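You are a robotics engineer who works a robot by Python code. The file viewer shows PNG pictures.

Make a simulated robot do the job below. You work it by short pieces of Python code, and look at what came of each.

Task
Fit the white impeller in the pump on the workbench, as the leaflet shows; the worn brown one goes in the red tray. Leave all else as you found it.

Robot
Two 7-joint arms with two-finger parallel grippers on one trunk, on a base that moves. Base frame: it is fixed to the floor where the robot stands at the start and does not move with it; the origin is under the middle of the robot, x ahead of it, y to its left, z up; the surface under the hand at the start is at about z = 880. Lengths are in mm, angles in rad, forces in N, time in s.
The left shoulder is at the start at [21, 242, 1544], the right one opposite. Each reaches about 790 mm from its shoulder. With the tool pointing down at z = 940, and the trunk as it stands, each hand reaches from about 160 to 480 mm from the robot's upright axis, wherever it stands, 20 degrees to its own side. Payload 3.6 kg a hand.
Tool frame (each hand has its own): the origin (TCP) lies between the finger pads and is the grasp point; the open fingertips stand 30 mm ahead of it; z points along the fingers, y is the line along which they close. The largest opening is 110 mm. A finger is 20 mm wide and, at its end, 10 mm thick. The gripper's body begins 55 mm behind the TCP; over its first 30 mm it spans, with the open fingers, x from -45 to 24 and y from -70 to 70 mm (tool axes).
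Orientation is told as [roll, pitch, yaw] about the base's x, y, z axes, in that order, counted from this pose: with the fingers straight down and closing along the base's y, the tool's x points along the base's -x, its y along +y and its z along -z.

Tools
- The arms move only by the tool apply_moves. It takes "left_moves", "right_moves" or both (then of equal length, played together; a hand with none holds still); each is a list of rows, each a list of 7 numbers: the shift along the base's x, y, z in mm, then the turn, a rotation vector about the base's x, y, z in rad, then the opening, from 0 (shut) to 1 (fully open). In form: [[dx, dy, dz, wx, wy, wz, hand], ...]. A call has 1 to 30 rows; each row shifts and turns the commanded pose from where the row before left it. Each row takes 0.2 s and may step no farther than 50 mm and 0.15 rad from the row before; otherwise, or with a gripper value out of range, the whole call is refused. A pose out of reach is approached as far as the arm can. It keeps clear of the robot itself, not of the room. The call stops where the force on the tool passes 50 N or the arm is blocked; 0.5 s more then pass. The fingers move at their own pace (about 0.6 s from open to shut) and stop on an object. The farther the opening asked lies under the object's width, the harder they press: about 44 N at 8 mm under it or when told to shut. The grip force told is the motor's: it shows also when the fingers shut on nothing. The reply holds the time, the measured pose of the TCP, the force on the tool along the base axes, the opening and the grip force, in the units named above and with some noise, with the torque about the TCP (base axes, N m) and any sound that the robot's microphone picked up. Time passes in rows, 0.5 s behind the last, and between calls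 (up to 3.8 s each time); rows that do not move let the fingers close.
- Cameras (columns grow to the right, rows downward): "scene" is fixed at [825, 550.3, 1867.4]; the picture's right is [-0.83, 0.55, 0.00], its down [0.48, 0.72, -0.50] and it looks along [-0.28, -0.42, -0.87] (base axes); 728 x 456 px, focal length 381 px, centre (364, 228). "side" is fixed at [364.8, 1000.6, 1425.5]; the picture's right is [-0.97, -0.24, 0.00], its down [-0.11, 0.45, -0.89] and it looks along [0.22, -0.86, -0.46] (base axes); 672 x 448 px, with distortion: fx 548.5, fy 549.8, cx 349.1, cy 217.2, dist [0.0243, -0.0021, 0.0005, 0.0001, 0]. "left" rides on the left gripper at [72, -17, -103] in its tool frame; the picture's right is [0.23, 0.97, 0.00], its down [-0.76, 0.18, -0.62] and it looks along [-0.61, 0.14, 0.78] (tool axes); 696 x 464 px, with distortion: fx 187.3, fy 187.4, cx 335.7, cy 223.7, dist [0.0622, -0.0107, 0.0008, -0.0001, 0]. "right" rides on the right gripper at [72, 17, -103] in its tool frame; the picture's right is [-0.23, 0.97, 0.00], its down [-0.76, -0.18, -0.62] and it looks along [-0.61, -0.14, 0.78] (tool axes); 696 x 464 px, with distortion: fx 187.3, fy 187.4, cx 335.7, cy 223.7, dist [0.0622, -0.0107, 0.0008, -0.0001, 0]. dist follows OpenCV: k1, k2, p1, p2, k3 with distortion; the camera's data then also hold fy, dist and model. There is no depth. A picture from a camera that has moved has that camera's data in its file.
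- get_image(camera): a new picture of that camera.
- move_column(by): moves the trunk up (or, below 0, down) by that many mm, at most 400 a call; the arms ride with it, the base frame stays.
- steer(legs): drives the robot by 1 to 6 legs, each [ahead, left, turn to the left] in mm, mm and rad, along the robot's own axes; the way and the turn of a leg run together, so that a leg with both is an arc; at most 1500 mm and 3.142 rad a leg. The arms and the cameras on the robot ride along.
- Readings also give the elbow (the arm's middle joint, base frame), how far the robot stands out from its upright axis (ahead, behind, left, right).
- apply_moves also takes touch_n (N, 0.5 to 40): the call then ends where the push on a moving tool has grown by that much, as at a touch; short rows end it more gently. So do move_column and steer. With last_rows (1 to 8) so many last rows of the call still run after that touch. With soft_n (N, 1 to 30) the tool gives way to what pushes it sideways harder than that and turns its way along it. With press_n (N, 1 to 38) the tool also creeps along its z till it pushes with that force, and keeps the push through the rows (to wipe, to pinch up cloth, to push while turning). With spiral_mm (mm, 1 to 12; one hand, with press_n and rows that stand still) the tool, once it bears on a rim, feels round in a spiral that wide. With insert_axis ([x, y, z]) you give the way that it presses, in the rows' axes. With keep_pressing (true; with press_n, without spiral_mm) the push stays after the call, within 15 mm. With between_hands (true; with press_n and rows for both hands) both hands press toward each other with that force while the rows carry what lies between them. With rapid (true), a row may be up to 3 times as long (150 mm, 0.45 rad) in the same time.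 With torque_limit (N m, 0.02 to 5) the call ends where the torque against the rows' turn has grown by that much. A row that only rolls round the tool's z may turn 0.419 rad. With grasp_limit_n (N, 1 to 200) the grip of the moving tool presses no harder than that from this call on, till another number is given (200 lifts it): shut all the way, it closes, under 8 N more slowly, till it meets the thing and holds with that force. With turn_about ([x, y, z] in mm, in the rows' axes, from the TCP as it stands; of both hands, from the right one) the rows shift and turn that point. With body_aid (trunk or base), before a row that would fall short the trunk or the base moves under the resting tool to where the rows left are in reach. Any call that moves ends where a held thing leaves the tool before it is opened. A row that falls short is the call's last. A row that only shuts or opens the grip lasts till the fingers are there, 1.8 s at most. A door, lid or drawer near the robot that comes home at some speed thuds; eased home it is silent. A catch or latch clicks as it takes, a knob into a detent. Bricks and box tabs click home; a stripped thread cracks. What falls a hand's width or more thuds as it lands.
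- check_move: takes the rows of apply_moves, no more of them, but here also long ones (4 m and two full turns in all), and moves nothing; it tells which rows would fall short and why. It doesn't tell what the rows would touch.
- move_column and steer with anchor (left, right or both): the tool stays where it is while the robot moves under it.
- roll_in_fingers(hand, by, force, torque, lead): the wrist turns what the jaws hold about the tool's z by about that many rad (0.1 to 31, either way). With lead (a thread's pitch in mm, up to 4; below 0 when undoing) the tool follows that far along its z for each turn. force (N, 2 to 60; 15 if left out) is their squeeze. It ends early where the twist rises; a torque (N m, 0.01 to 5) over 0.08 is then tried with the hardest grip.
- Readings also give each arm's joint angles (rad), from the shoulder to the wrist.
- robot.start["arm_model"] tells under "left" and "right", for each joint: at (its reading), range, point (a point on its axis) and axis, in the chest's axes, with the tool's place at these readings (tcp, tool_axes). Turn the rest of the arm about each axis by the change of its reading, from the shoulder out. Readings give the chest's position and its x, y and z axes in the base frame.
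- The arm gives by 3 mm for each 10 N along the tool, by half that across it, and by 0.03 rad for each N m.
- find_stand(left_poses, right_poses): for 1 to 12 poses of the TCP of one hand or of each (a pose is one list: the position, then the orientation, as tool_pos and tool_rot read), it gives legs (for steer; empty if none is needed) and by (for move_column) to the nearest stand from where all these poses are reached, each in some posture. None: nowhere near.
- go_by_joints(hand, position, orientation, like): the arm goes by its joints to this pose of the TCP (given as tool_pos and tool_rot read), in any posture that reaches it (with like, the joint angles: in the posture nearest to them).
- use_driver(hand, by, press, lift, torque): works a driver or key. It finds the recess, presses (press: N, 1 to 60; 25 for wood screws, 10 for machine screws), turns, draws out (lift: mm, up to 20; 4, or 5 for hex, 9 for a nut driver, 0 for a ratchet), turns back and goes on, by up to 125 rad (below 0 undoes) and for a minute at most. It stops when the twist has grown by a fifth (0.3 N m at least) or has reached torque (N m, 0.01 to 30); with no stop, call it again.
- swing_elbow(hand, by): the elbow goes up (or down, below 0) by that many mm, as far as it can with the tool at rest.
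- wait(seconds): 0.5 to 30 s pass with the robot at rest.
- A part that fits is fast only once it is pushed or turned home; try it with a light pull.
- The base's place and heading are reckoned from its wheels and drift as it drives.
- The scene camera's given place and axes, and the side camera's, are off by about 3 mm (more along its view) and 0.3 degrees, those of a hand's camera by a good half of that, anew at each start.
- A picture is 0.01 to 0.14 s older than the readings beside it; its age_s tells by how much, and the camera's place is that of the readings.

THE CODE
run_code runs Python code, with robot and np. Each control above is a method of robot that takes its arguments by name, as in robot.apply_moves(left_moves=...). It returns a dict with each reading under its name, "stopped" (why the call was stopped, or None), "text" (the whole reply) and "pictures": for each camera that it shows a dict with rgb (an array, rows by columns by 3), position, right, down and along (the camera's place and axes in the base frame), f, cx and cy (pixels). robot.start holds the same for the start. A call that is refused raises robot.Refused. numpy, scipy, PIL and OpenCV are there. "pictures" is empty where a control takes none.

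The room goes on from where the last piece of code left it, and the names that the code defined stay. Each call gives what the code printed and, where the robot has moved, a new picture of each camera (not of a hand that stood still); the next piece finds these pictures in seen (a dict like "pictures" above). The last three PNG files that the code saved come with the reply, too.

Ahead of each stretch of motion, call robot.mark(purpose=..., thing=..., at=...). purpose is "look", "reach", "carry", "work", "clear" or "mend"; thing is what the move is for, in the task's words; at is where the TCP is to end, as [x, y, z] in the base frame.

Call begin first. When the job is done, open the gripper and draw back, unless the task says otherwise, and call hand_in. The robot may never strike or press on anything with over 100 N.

Request:
begin()

```text
The code runs in /workdir/runs/start0.
time: 0.0
left_tool_pos: [409.0, 45.1, 1115.2]
left_tool_rot: [-0.001, 0.0, -0.001]
left_ft_force: [0.2, -0.3, -0.2]
left_torque: [0.02, -0.02, 0.02]
left_opening: 109.9
left_grip_force: 0.2
left_joint angles: [0.386, -0.131, -0.499, 1.405, 0.892, -2.262, 1.344]
left_elbow: [160.1, 188.2, 1268.0]
right_tool_pos: [392.9, -412.7, 1155.2]
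right_tool_rot: [0.001, 0.0, 0.0]
right_ft_force: [-0.1, -0.6, -0.4]
right_torque: [0.04, 0.0, -0.02]
right_opening: 110.3
right_grip_force: 0.0
right_joint angles: [0.382, 0.014, 0.55, 1.628, 1.911, 2.559, 1.513]
right_elbow: [160.1, -262.4, 1266.4]
trunk travel left (down, up): [-657.0, 106.0]
robot x, y, heading: [0.0, -1.5, -0.0]
stands out: [462.0, 286.0, 301.0, 482.0]
chest position: [2.2, -0.3, 1544.4]
chest axes: [[1.0, 0.0, -0.003], [0.0, 1.0, 0.0001], [0.003, -0.0001, 1.0]]
at 0 s; pictures: scene, right, left, side
```

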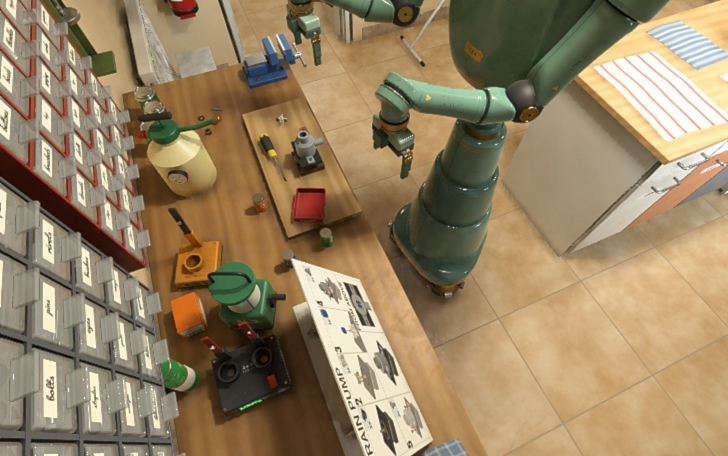

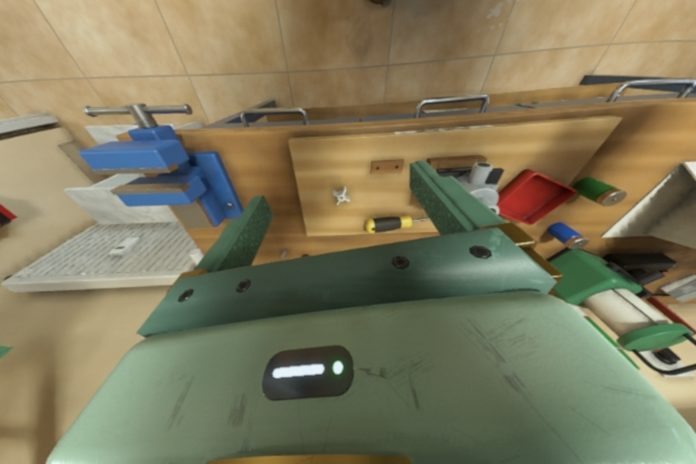

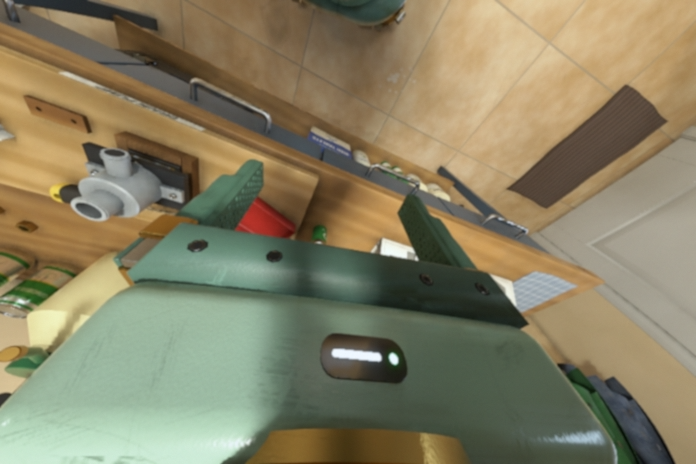

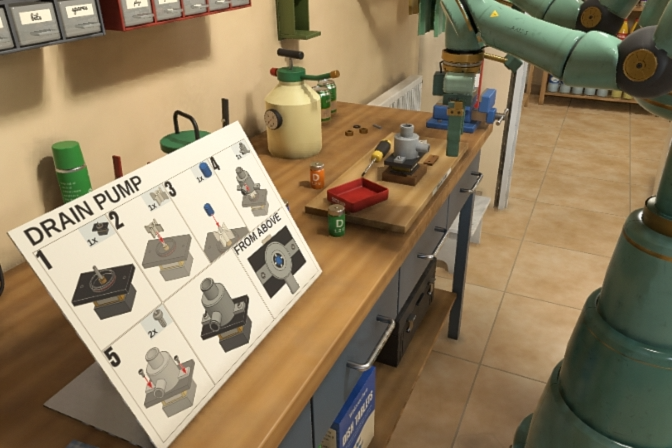

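```python
from PIL import Image
import cv2, os
print(os.getcwd())
P=robot.start['pictures']
for k,v in P.items():
    print(k,{a:(b if a!='rgb' else b.shape) for a,b in v.items()})
def crop(pic,box,scale,name):
    im=Image.fromarray(np.asarray(pic['rgb'] if isinstance(pic,dict) else pic).astype(np.uint8)).crop(box)
    im=im.resize((int(im.width*scale),int(im.height*scale)),Image.BICUBIC)
    im.save(name); return im
crop(P['side'],(0,110,336,448),4,'a.png')
crop(P['side'],(300,90,480,250),7,'b.png')
crop(P['scene'],(230,85,370,255),7,'c.png')
print(robot.start.keys())
print(robot.start['arm_model'])
```

```text
/workdir/runs/start0
scene {'position': array([ 825. ,  550.3, 1867.4]), 'right': array([-0.833 ,  0.5532,  0.    ]), 'down': array([ 0.4789,  0.7212, -0.5005]), 'along': array([-0.2769, -0.4169, -0.8657]), 'f': 381.0, 'cx': 364.0, 'cy': 228.0, 'age_s': 0.089, 'rgb': (456, 728, 3)}
right {'position': array([ 322. , -395. , 1258.9]), 'right': array([2.272e-01, 9.738e-01, 3.000e-04]), 'down': array([ 0.7608, -0.1777,  0.6241]), 'along': array([ 0.6077, -0.1416, -0.7814]), 'f': 187.3, 'cx': 335.7, 'cy': 223.7, 'fy': 187.4, 'dist': array([ 0.0622, -0.0107,  0.0008, -0.0001,  0.    ]), 'model': 'radial', 'age_s': 0.097, 'rgb': (464, 696, 3)}
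left {'position': array([ 338.8,   27.1, 1220.7]), 'right': array([-2.268e-01,  9.740e-01,  5.000e-04]), 'down': array([0.7616, 0.1771, 0.6236]), 'along': array([ 0.6071,  0.1418, -0.7819]), 'f': 187.3, 'cx': 335.7, 'cy': 223.7, 'fy': 187.4, 'dist': array([ 0.0622, -0.0107,  0.0008, -0.0001,  0.    ]), 'model': 'radial', 'age_s': 0.093, 'rgb': (464, 696, 3)}
side {'position': array([ 364.8, 1000.6, 1425.5]), 'right': array([-0.97 , -0.243,  0.   ]), 'down': array([-0.1117,  0.4457, -0.8882]), 'along': array([ 0.2158, -0.8615, -0.4595]), 'f': 548.5, 'cx': 349.1, 'cy': 217.2, 'fy': 549.8, 'dist': array([ 0.0243, -0.0021,  0.0005,  0.0001,  0.    ]), 'model': 'radial', 'age_s': 0.083, 'rgb': (448, 672, 3)}
dict_keys(['stopped', 'text', 'time', 'left_tool_pos', 'left_tool_rot', 'left_ft_force', 'left_torque', 'left_opening', 'left_grip_force', 'left_joint angles', 'left_elbow', 'right_tool_pos', 'right_tool_rot', 'right_ft_force', 'right_torque', 'right_opening', 'right_grip_force', 'right_joint angles', 'right_elbow', 'trunk travel left (down, up)', 'robot x, y, heading', 'stands out', 'chest position', 'chest axes', 'pictures', 'arm_model'])
{'left': {'at': [0.38589, -0.1302, -0.49951, 1.40429, 0.89186, -2.26264, 1.34338], 'range': [[-1.15192, 2.96706], [-0.40143, 2.56563], [-2.56563, 2.56563], [0.03491, 2.51327], [-2.86234, 2.86234], [-2.86234, 2.86234], [-3.00197, 3.00197]], 'point': [[19.5, 173.9, 0.2], [19.5, 241.9, 0.2], [54.4, 229.7, -85.7], [159.1, 187.5, -275.0], [243.5, 140.9, -282.0], [408.1, 45.0, -236.8], [408.3, 45.0, -291.8]], 'axis': [[0.0, -1.0, 0.0001], [0.9263, 0.0, 0.3768], [-0.3736, 0.1299, 0.9185], [-0.4866, -0.8704, -0.0748], [-0.8407, 0.4899, -0.2307], [-0.8451, -0.195, 0.4977], [-0.003, 0.0001, 1.0]], 'slides': [False, False, False, False, False, False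, False], 'tcp': [408.7, 45.0, -426.8], 'tool_axes': [[-1.0, 0.0001, -0.003], [0.0001, 1.0, -0.0001], [0.003, -0.0001, -1.0]]}, 'right': {'at': [0.3831, 0.01326, 0.54978, 1.62857, 1.91166, 2.55935, 1.5139], 'range': [[-1.15192, 2.96706], [-0.40143, 2.56563], [-2.56563, 2.56563], [0.03491, 2.51327], [-2.86234, 2.86234], [-2.86234, 2.86234], [-3.00197, 3.00197]], 'point': [[19.5, -173.5, 0.3], [19.5, -241.5, 0.3], [54.5, -242.8, -86.5], [159.1, -260.9, -279.6], [241.9, -310.2, -271.1], [391.7, -412.2, -197.0], [391.9, -412.2, -252.0]], 'axis': [[0.0, -1.0, 0.0001], [-0.9274, 0.0, -0.3741], [0.374, -0.0133, -0.9273], [-0.4888, -0.8526, -0.1849], [0.7652, -0.5208, 0.3784], [0.8661, -0.0491, -0.4974], [0.0033, 0.0003, -1.0]], 'slides': [False, False, False, False, False, False, False], 'tcp': [392.4, -412.1, -387.0], 'tool_axes': [[-1.0, 0.0, -0.0032], [0.0, 1.0, 0.0003], [0.0033, 0.0003, -1.0]]}}
at 0 s; pictures: a.png, b.png, c.png
```

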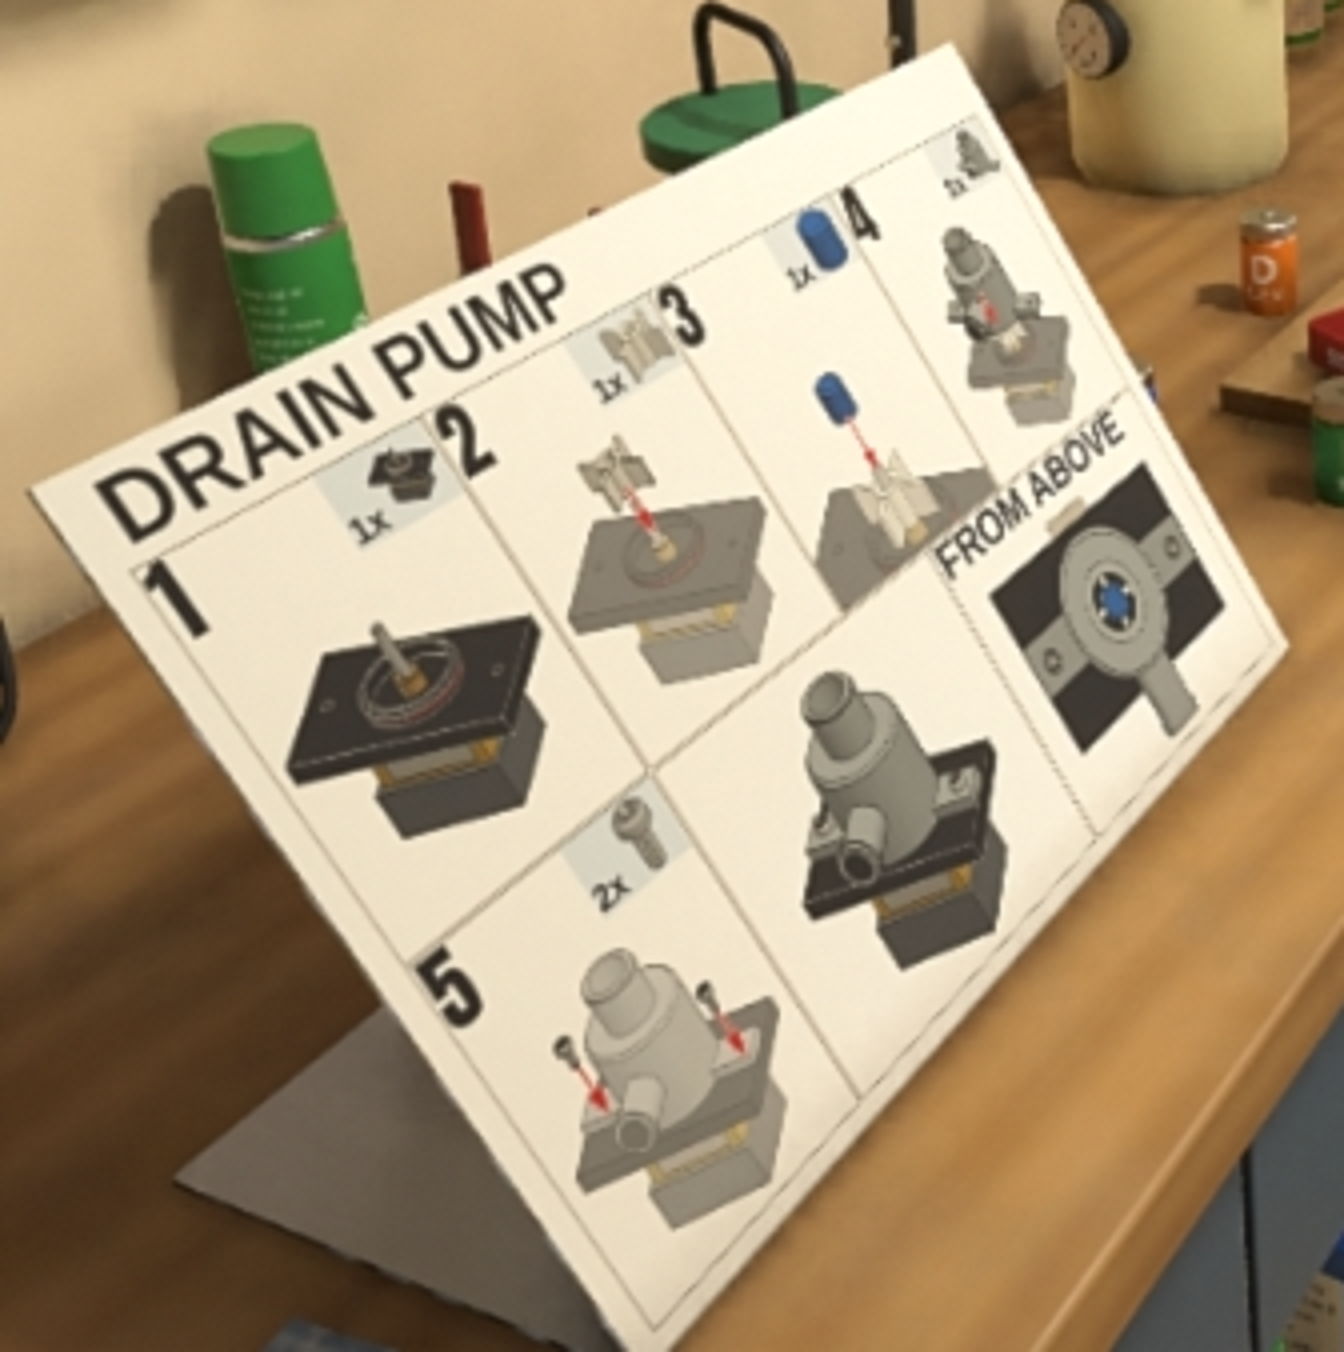

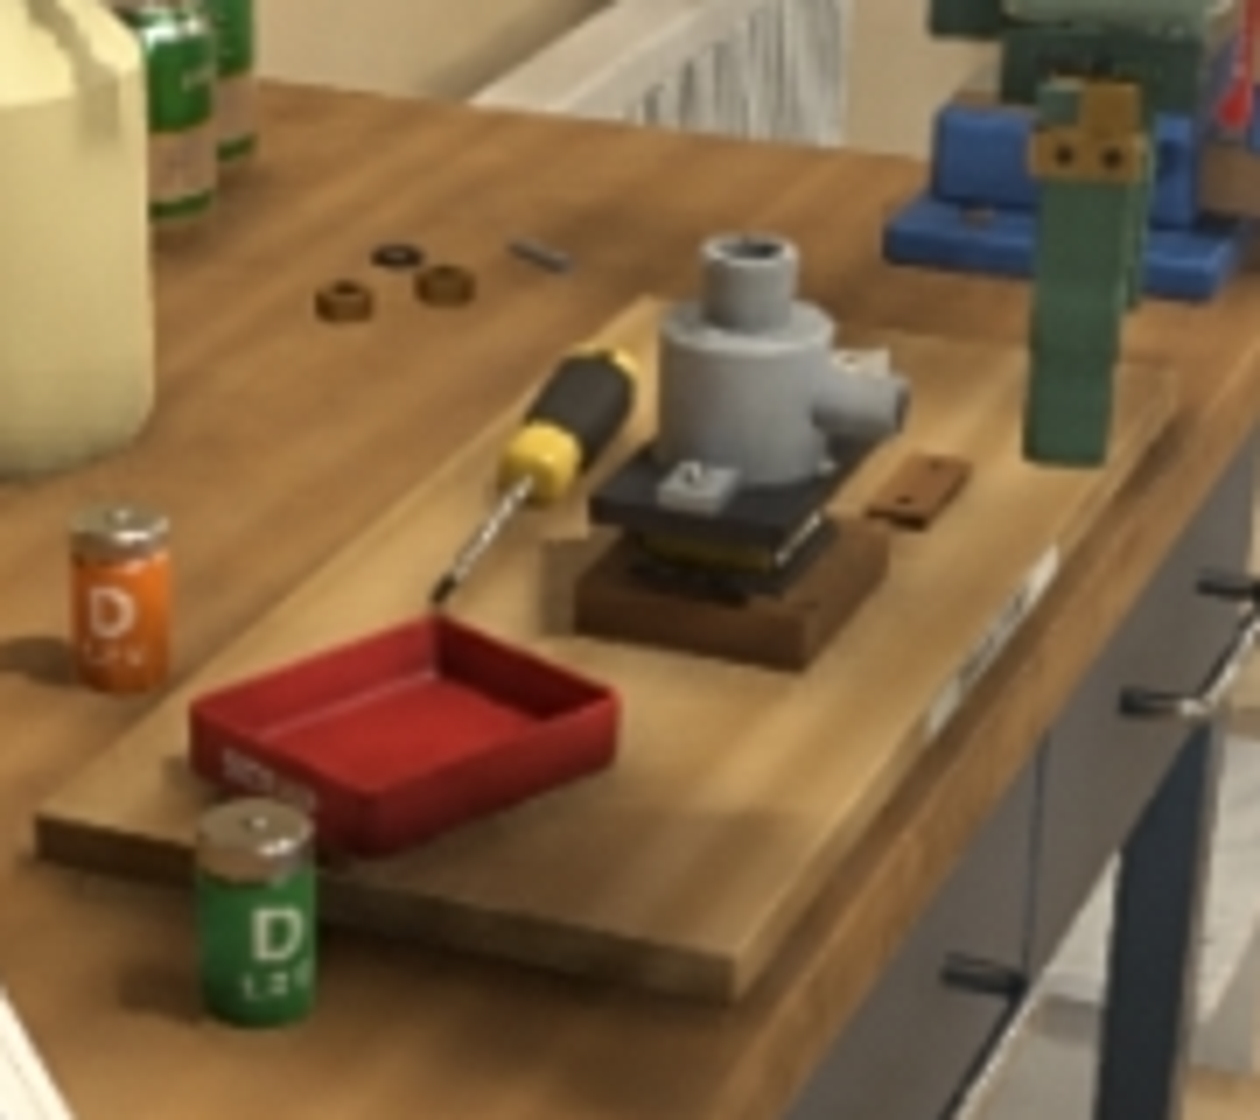

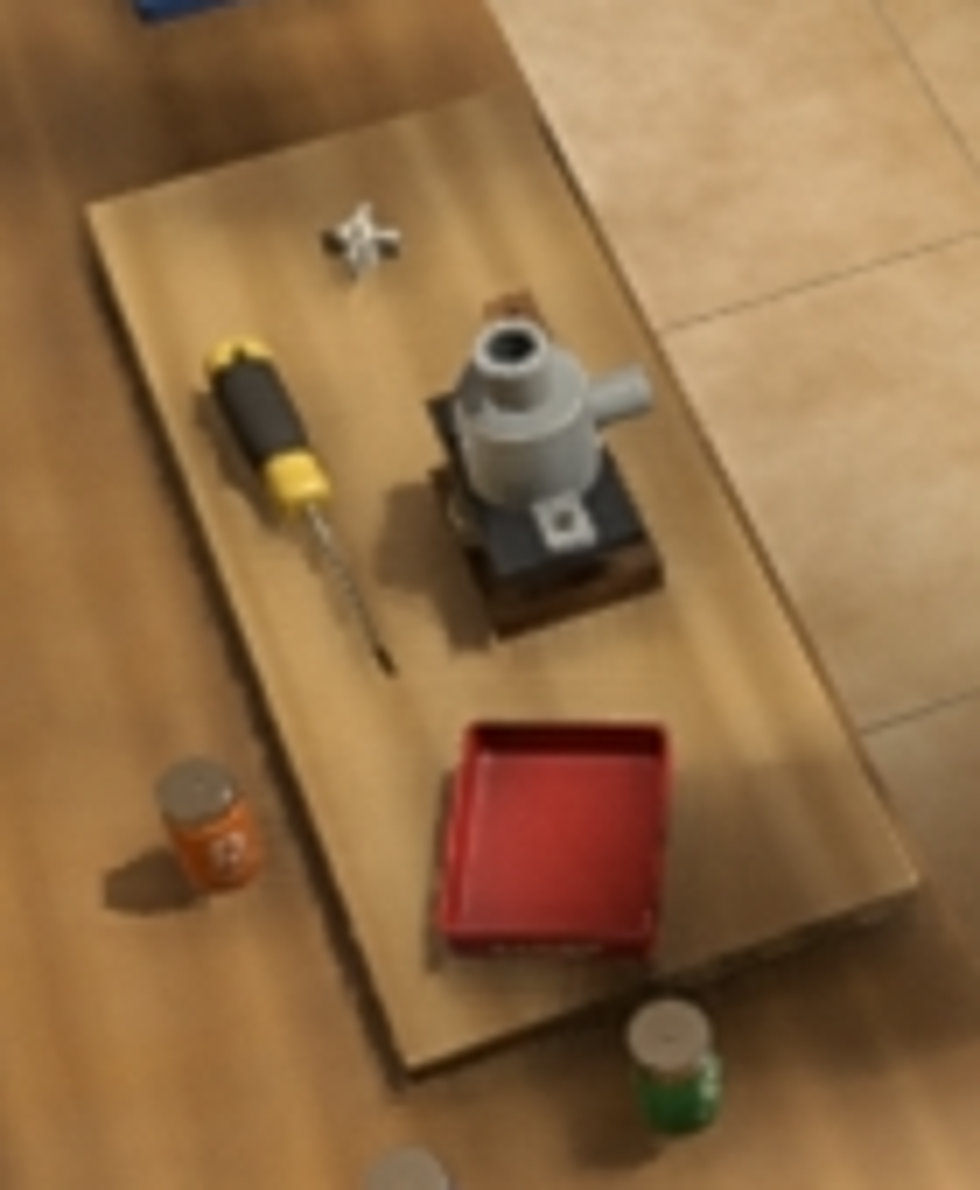

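```python
def grab(cam,n=1):
    acc=None
    for i in range(n):
        r=robot.get_image(camera=cam)
        p=r['pictures'][cam]
        a=np.asarray(p['rgb']).astype(np.float32)
        acc=a if acc is None else acc+a
    p=dict(p); p['rgbf']=acc/n; p['rgb']=np.clip(acc/n+0.5,0,255).astype(np.uint8)
    return p
import time
t=time.time()
S0={c:grab(c,6) for c in ['scene','side','left','right']}
print(time.time()-t)
print(robot.get_image(camera='side')['text'])
src=np.float32([[28/4,110+488/4],[950/4,110+42/4],[1290/4,110+648/4],[655/4,110+1368/4]])
W,H=1600,1130
M=cv2.getPerspectiveTransform(src,np.float32([[0,0],[W,0],[W,H],[0,H]]))
Image.fromarray(cv2.warpPerspective(S0['side']['rgb'],M,(W,H),flags=cv2.INTER_CUBIC)).save('a.png')
crop(S0['right'],(280,100,630,260),4.5,'b.png')
crop(S0['left'],(0,60,330,260),4.5,'c.png')
```

```text
9.427080154418945
taken
at 0 s; pictures: a.png, b.png, c.png
```

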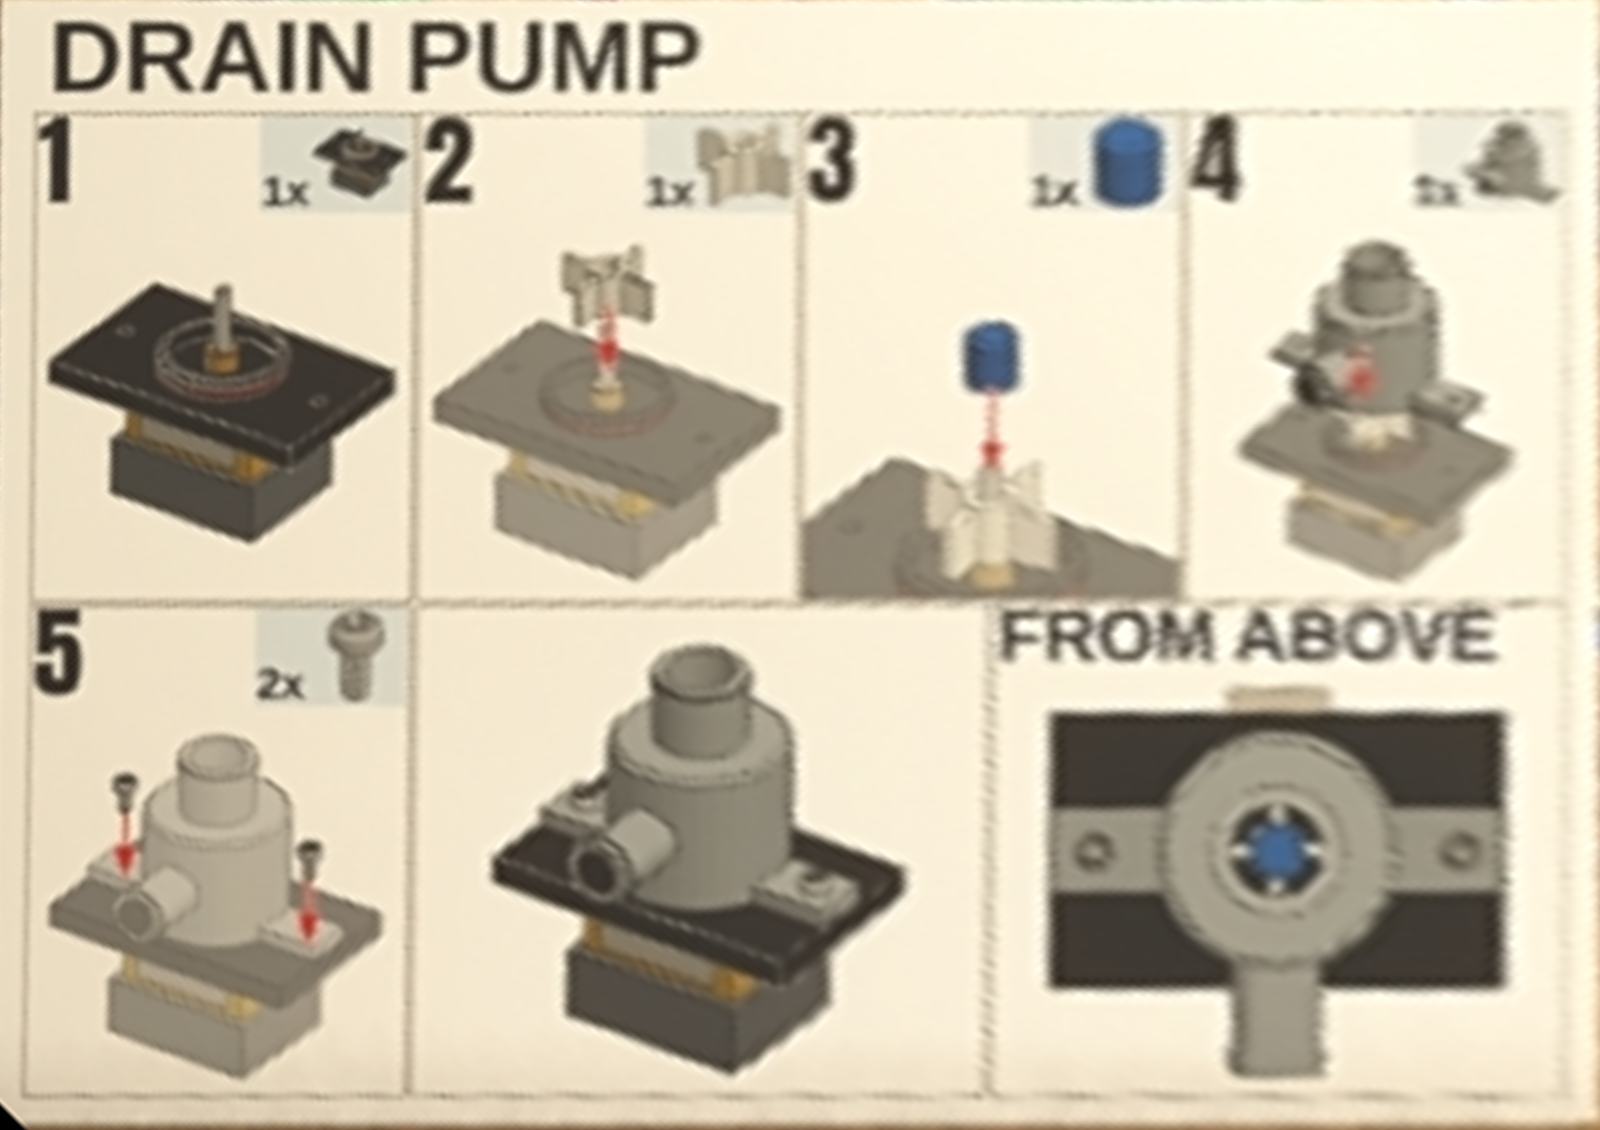

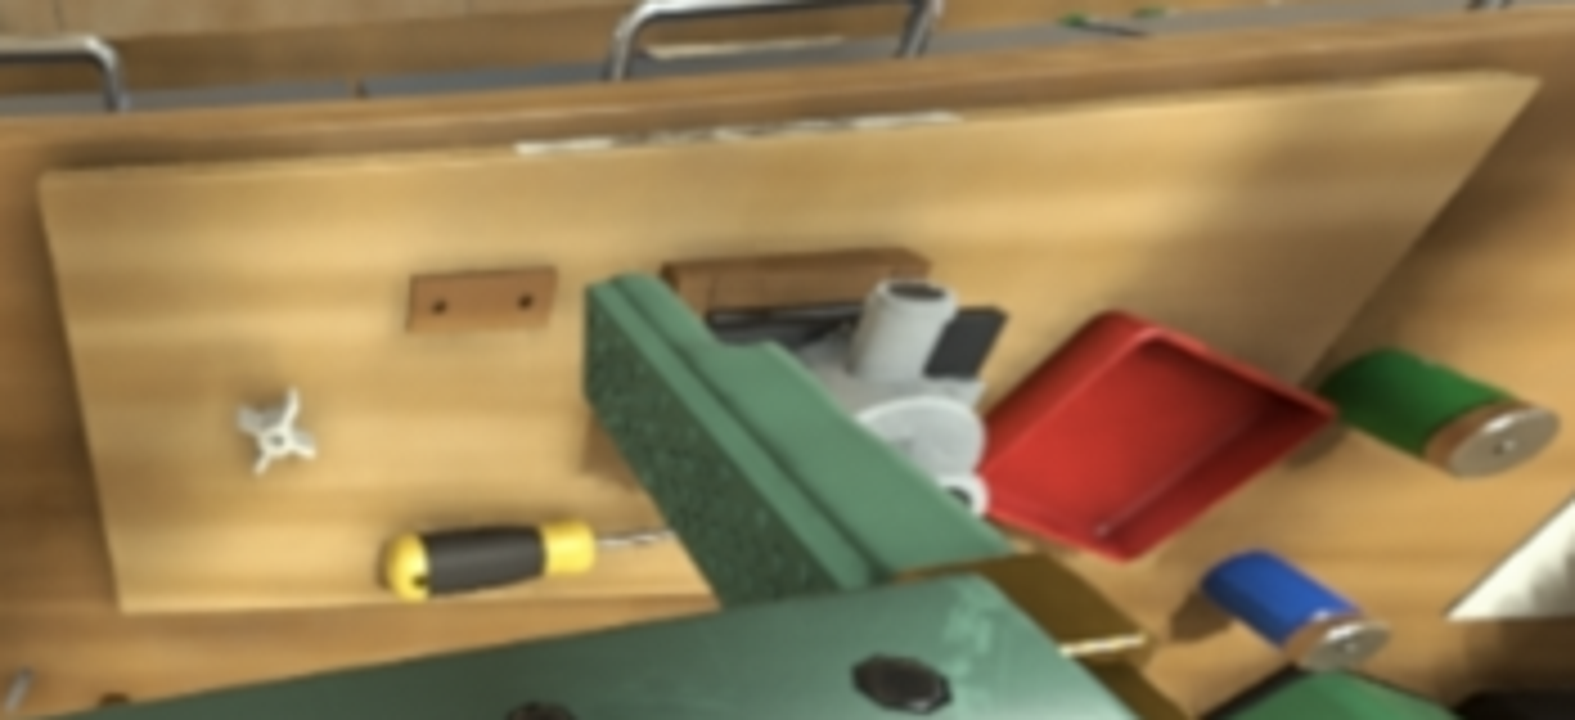

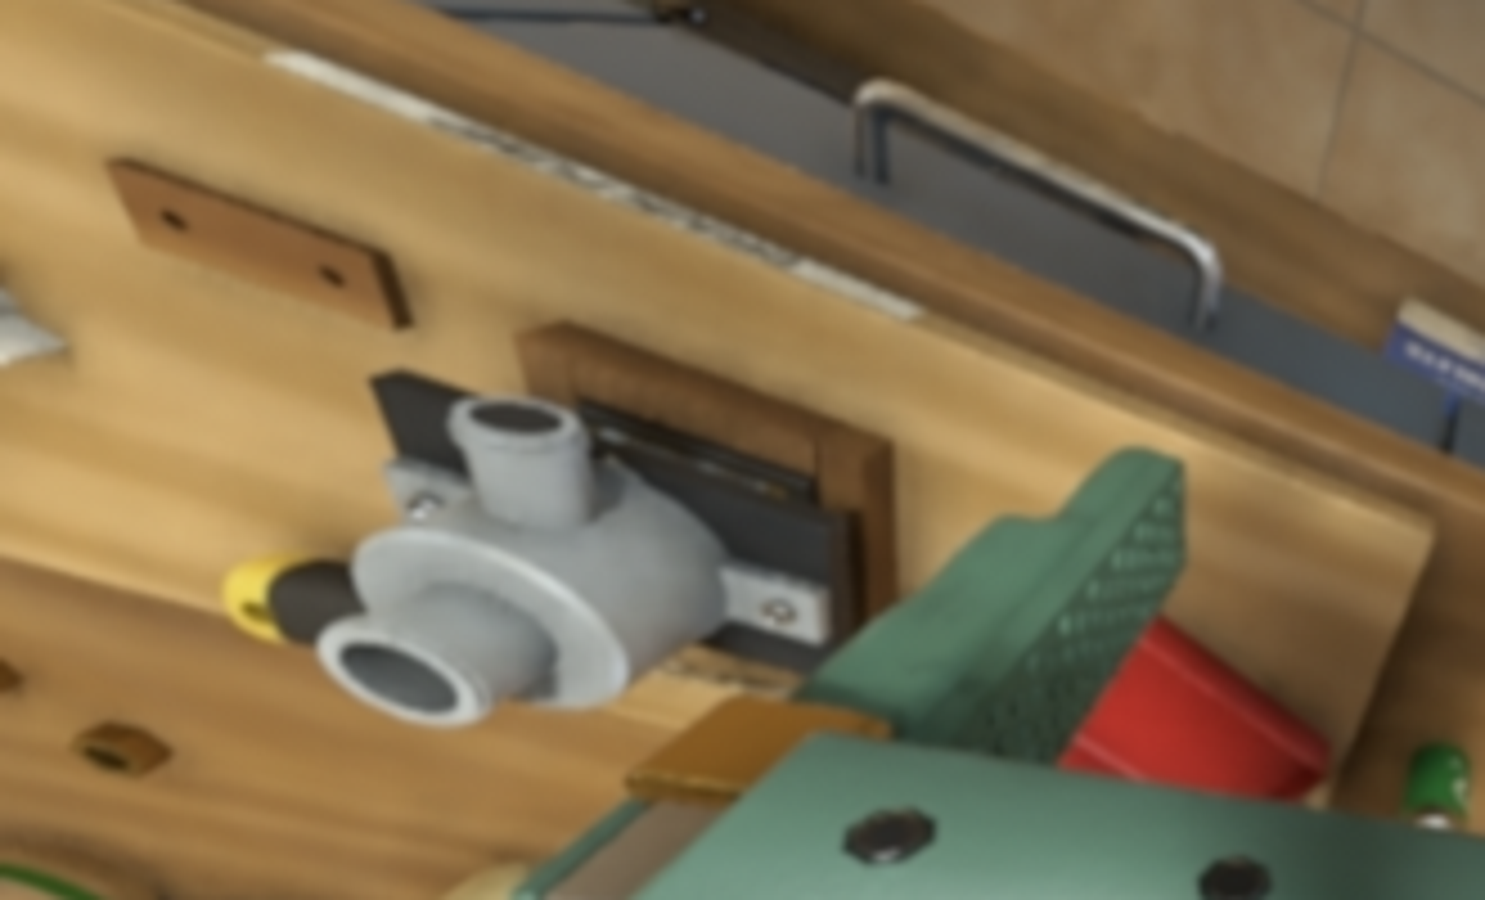

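```python
from scipy.spatial.transform import Rotation as Rot
from scipy.optimize import least_squares
np.set_printoptions(precision=3,suppress=True,linewidth=160)
def camR(p):
    R=np.array([p['right'],p['down'],p['along']],float)
    u,s,vt=np.linalg.svd(R); return u@vt
def camK(p):
    return np.array([[p['f'],0,p['cx']],[0,p.get('fy',p['f']),p['cy']],[0,0,1]],float), np.array(p.get('dist',np.zeros(5)),float)
def proj(p,X):
    X=np.atleast_2d(np.asarray(X,float)); Xc=(X-p['position'])@camR(p).T
    K,d=camK(p)
    x=Xc[:,0]/Xc[:,2]; y=Xc[:,1]/Xc[:,2]; r2=x*x+y*y
    rad=1+d[0]*r2+d[1]*r2**2+d[4]*r2**3
    xd=x*rad+2*d[2]*x*y+d[3]*(r2+2*x*x); yd=y*rad+d[2]*(r2+2*y*y)+2*d[3]*x*y
    return np.c_[K[0,0]*xd+K[0,2],K[1,1]*yd+K[1,2]]
def ray(p,uv):
    K,d=camK(p)
    n=cv2.undistortPointsIter(np.array([[uv]],float),K,d,None,None,(3,100,1e-10))[0,0] if hasattr(cv2,'undistortPointsIter') else cv2.undistortPoints(np.array([[uv]],float),K,d)[0,0]
    v=camR(p).T@np.array([n[0],n[1],1.]); return v/np.linalg.norm(v)
def onz(p,uv,z):
    v=ray(p,uv); o=np.asarray(p['position'],float); return o+v*(z-o[2])/v[2]
def tri(obs):
    A=np.zeros((3,3));b=np.zeros(3)
    for p,uv in obs:
        v=ray(p,uv);M=np.eye(3)-np.outer(v,v);A+=M;b+=M@p['position']
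    X=np.linalg.solve(A,b)
    r=least_squares(lambda X:np.concatenate([proj(p,X)[0]-uv for p,uv in obs]),X)
    return r.x,r.fun
sc=lambda x,y:(S0['scene'],np.array([230+x/7,85+y/7]))
sd=lambda x,y:(S0['side'],np.array([300+x/7,90+y/7]))
rt=lambda x,y:(S0['right'],np.array([280+x/4.5,100+y/4.5]))
lf=lambda x,y:(S0['left'],np.array([0+x/4.5,60+y/4.5]))
pts={
'inlet top':[sc(511,346),sd(749,248),lf(398,675)],
'screwL':[sc(564,519),sd(696,472),lf(778,612)],
'impeller':[sc(362,237),rt(277,441)],
'board FR':[sd(1178,366),rt(40,186)],
'board BR':[sc(87,207),sd(643,295),rt(120,612)],
'board FL':[sc(918,880),sd(736,960),rt(1542,80),lf(1435,525)],
'board BL':[sc(408,1069),sd(36,818)],
'hole1':[sd(936,463),rt(439,306),lf(174,219)],
'hole2':[sd(905,499),rt(526,301),lf(332,274)],
'tip':[sc(393,675),sd(436,601)],
'shaft0':[sc(308,507),sd(528,482),rt(595,545)],
'green':[sc(670,1033),sd(256,824),rt(1504,445)],
'spout':[sd(903,405),rt(915,292),lf(516,416)],
'tray1':[sc(668,724),sd(618,690),rt(1150,325)],
'tray2':[sc(659,945),sd(366,795),rt(1335,412),lf(1328,770)],
'tray3':[sc(441,936),sd(190,708),rt(1128,560)],
'tray4':[sc(468,722),sd(437,612)],
}
for k,o in pts.items():
    X,r=tri(o);print(k,X,r)
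```

```text
inlet top [ 531.398 -220.207 1030.147] [-0.403 -0.127  0.504  0.06   0.093  0.101]
screwL [ 539.277 -176.01   967.177] [-0.313 -0.069  0.401  0.13   0.069  0.147]
impeller [ 520.105 -427.893  920.268] [-1.096 -0.448  0.346 -0.654]
board FR [ 396.54  -497.35   905.256] [-0.052 -0.019 -0.006 -0.031]
board BR [ 619.777 -539.729  903.047] [-0.719 -0.278  0.2   -0.057  0.319 -0.464]
board FL [490.804  31.17  901.557] [-0.075  0.303  0.328 -0.375 -0.49  -1.444 -0.03   1.722]
board BL [715.934  -9.773 899.52 ] [-0.028  0.063  0.046 -0.023]
hole1 [ 477.38  -349.206  911.067] [-0.246  0.268  0.018 -0.446 -0.181  0.276]
hole2 [ 483.795 -313.913  910.812] [ 0.098 -0.118 -0.162 -0.473 -0.025  0.365]
tip [ 628.894 -185.641  908.709] [-0.124  0.238  0.18  -0.099]
shaft0 [ 618.432 -285.074  917.247] [ 0.004  0.504 -0.236 -0.73  -0.133 -0.542]
green [627.031  57.214 940.934] [-0.402  0.189 -0.094 -0.279  0.034 -0.447]
spout [ 477.573 -209.652  983.297] [-0.08   0.358  0.002 -0.351 -0.184  0.342]
tray1 [546.481 -82.784 928.329] [-0.462 -0.032  0.563  0.427  0.146  0.348]
tray2 [606.913   4.767 925.88 ] [-1.645 -1.206  0.244  0.531  0.037 -0.616  0.759  0.504]
tray3 [677.188 -44.008 926.102] [-0.002 -0.478 -0.585 -0.099  0.036 -0.508]
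tray4 [ 616.812 -130.79   928.399] [ 0.027 -0.052 -0.039  0.021]
at 0 s; pictures: none, as the robot has not moved
```

```python
crop(S0['scene'],(340,130,540,330),5,'a.png')
crop(S0['side'],(300,130,672,448),3.5,'b.png')
for uv in [(445,296),(432,285),(460,285),(389,232),(392,215),(415,268),(400,245)]:
    print(uv,onz(S0['scene'],uv,30),onz(S0['scene'],uv,150))
print('bench edge')
for uv in [(305,97),(365,215),(430,350),(485,455)]:
    print(onz(S0['scene'],uv,880))
for uv in [(492,130),(420,232),(290,405)]:
    print(onz(S0['side'],uv,880))
def ortho(p,c,half,z,res=0.25,ang=0.):
    # picture: up = +n (away from robot), right = -t
    n=np.array([np.cos(ang),np.sin(ang)]);t=np.array([-np.sin(ang),np.cos(ang)])
    hw,hh=(half,half) if np.isscalar(half) else half
    a=np.arange(-hw,hw,res)+res/2;b=np.arange(-hh,hh,res)+res/2
    A,B=np.meshgrid(a,b)
    XY=np.asarray(c)[:2]-A[...,None]*t-B[...,None]*n
    X=np.concatenate([XY,np.full(A.shape+(1,),z)],-1).reshape(-1,3)
    uv=proj(p,X).reshape(A.shape+(2,)).astype(np.float32)
    return cv2.remap(np.asarray(p['rgb']),uv[...,0],uv[...,1],cv2.INTER_CUBIC)
Image.fromarray(np.vstack([ortho(S0[c],(560,-250),(400,200),903,0.6,-0.177) for c in ['scene','right']])).save('c.png')
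```

```text
(445, 296) [116.005 222.093  30.   ] [162.309 243.528 150.   ]
(432, 285) [133.627 139.504  30.   ] [178.78  166.333 150.   ]
(460, 285) [ 14.036 218.922  30.   ] [ 67.    240.564 150.   ]
(389, 232) [ 136.156 -236.684   30.   ] [ 181.144 -185.287  150.   ]
(392, 215) [  57.561 -317.634   30.   ] [ 107.682 -260.949  150.   ]
(415, 268) [148.429  15.735  30.   ] [192.616  50.647 150.   ]
(400, 245) [ 133.45  -137.592   30.   ] [178.615 -92.666 150.   ]
bench edge
[ 380.06  -518.122  880.   ]
[481.272  38.269 880.   ]
[567.225 463.531 880.   ]
[607.726 710.172 880.   ]
[ 332.863 -701.994  880.   ]
[463.536   6.439 880.   ]
[566.721 510.995 880.   ]
at 0 s; pictures: a.png, b.png, c.png
```

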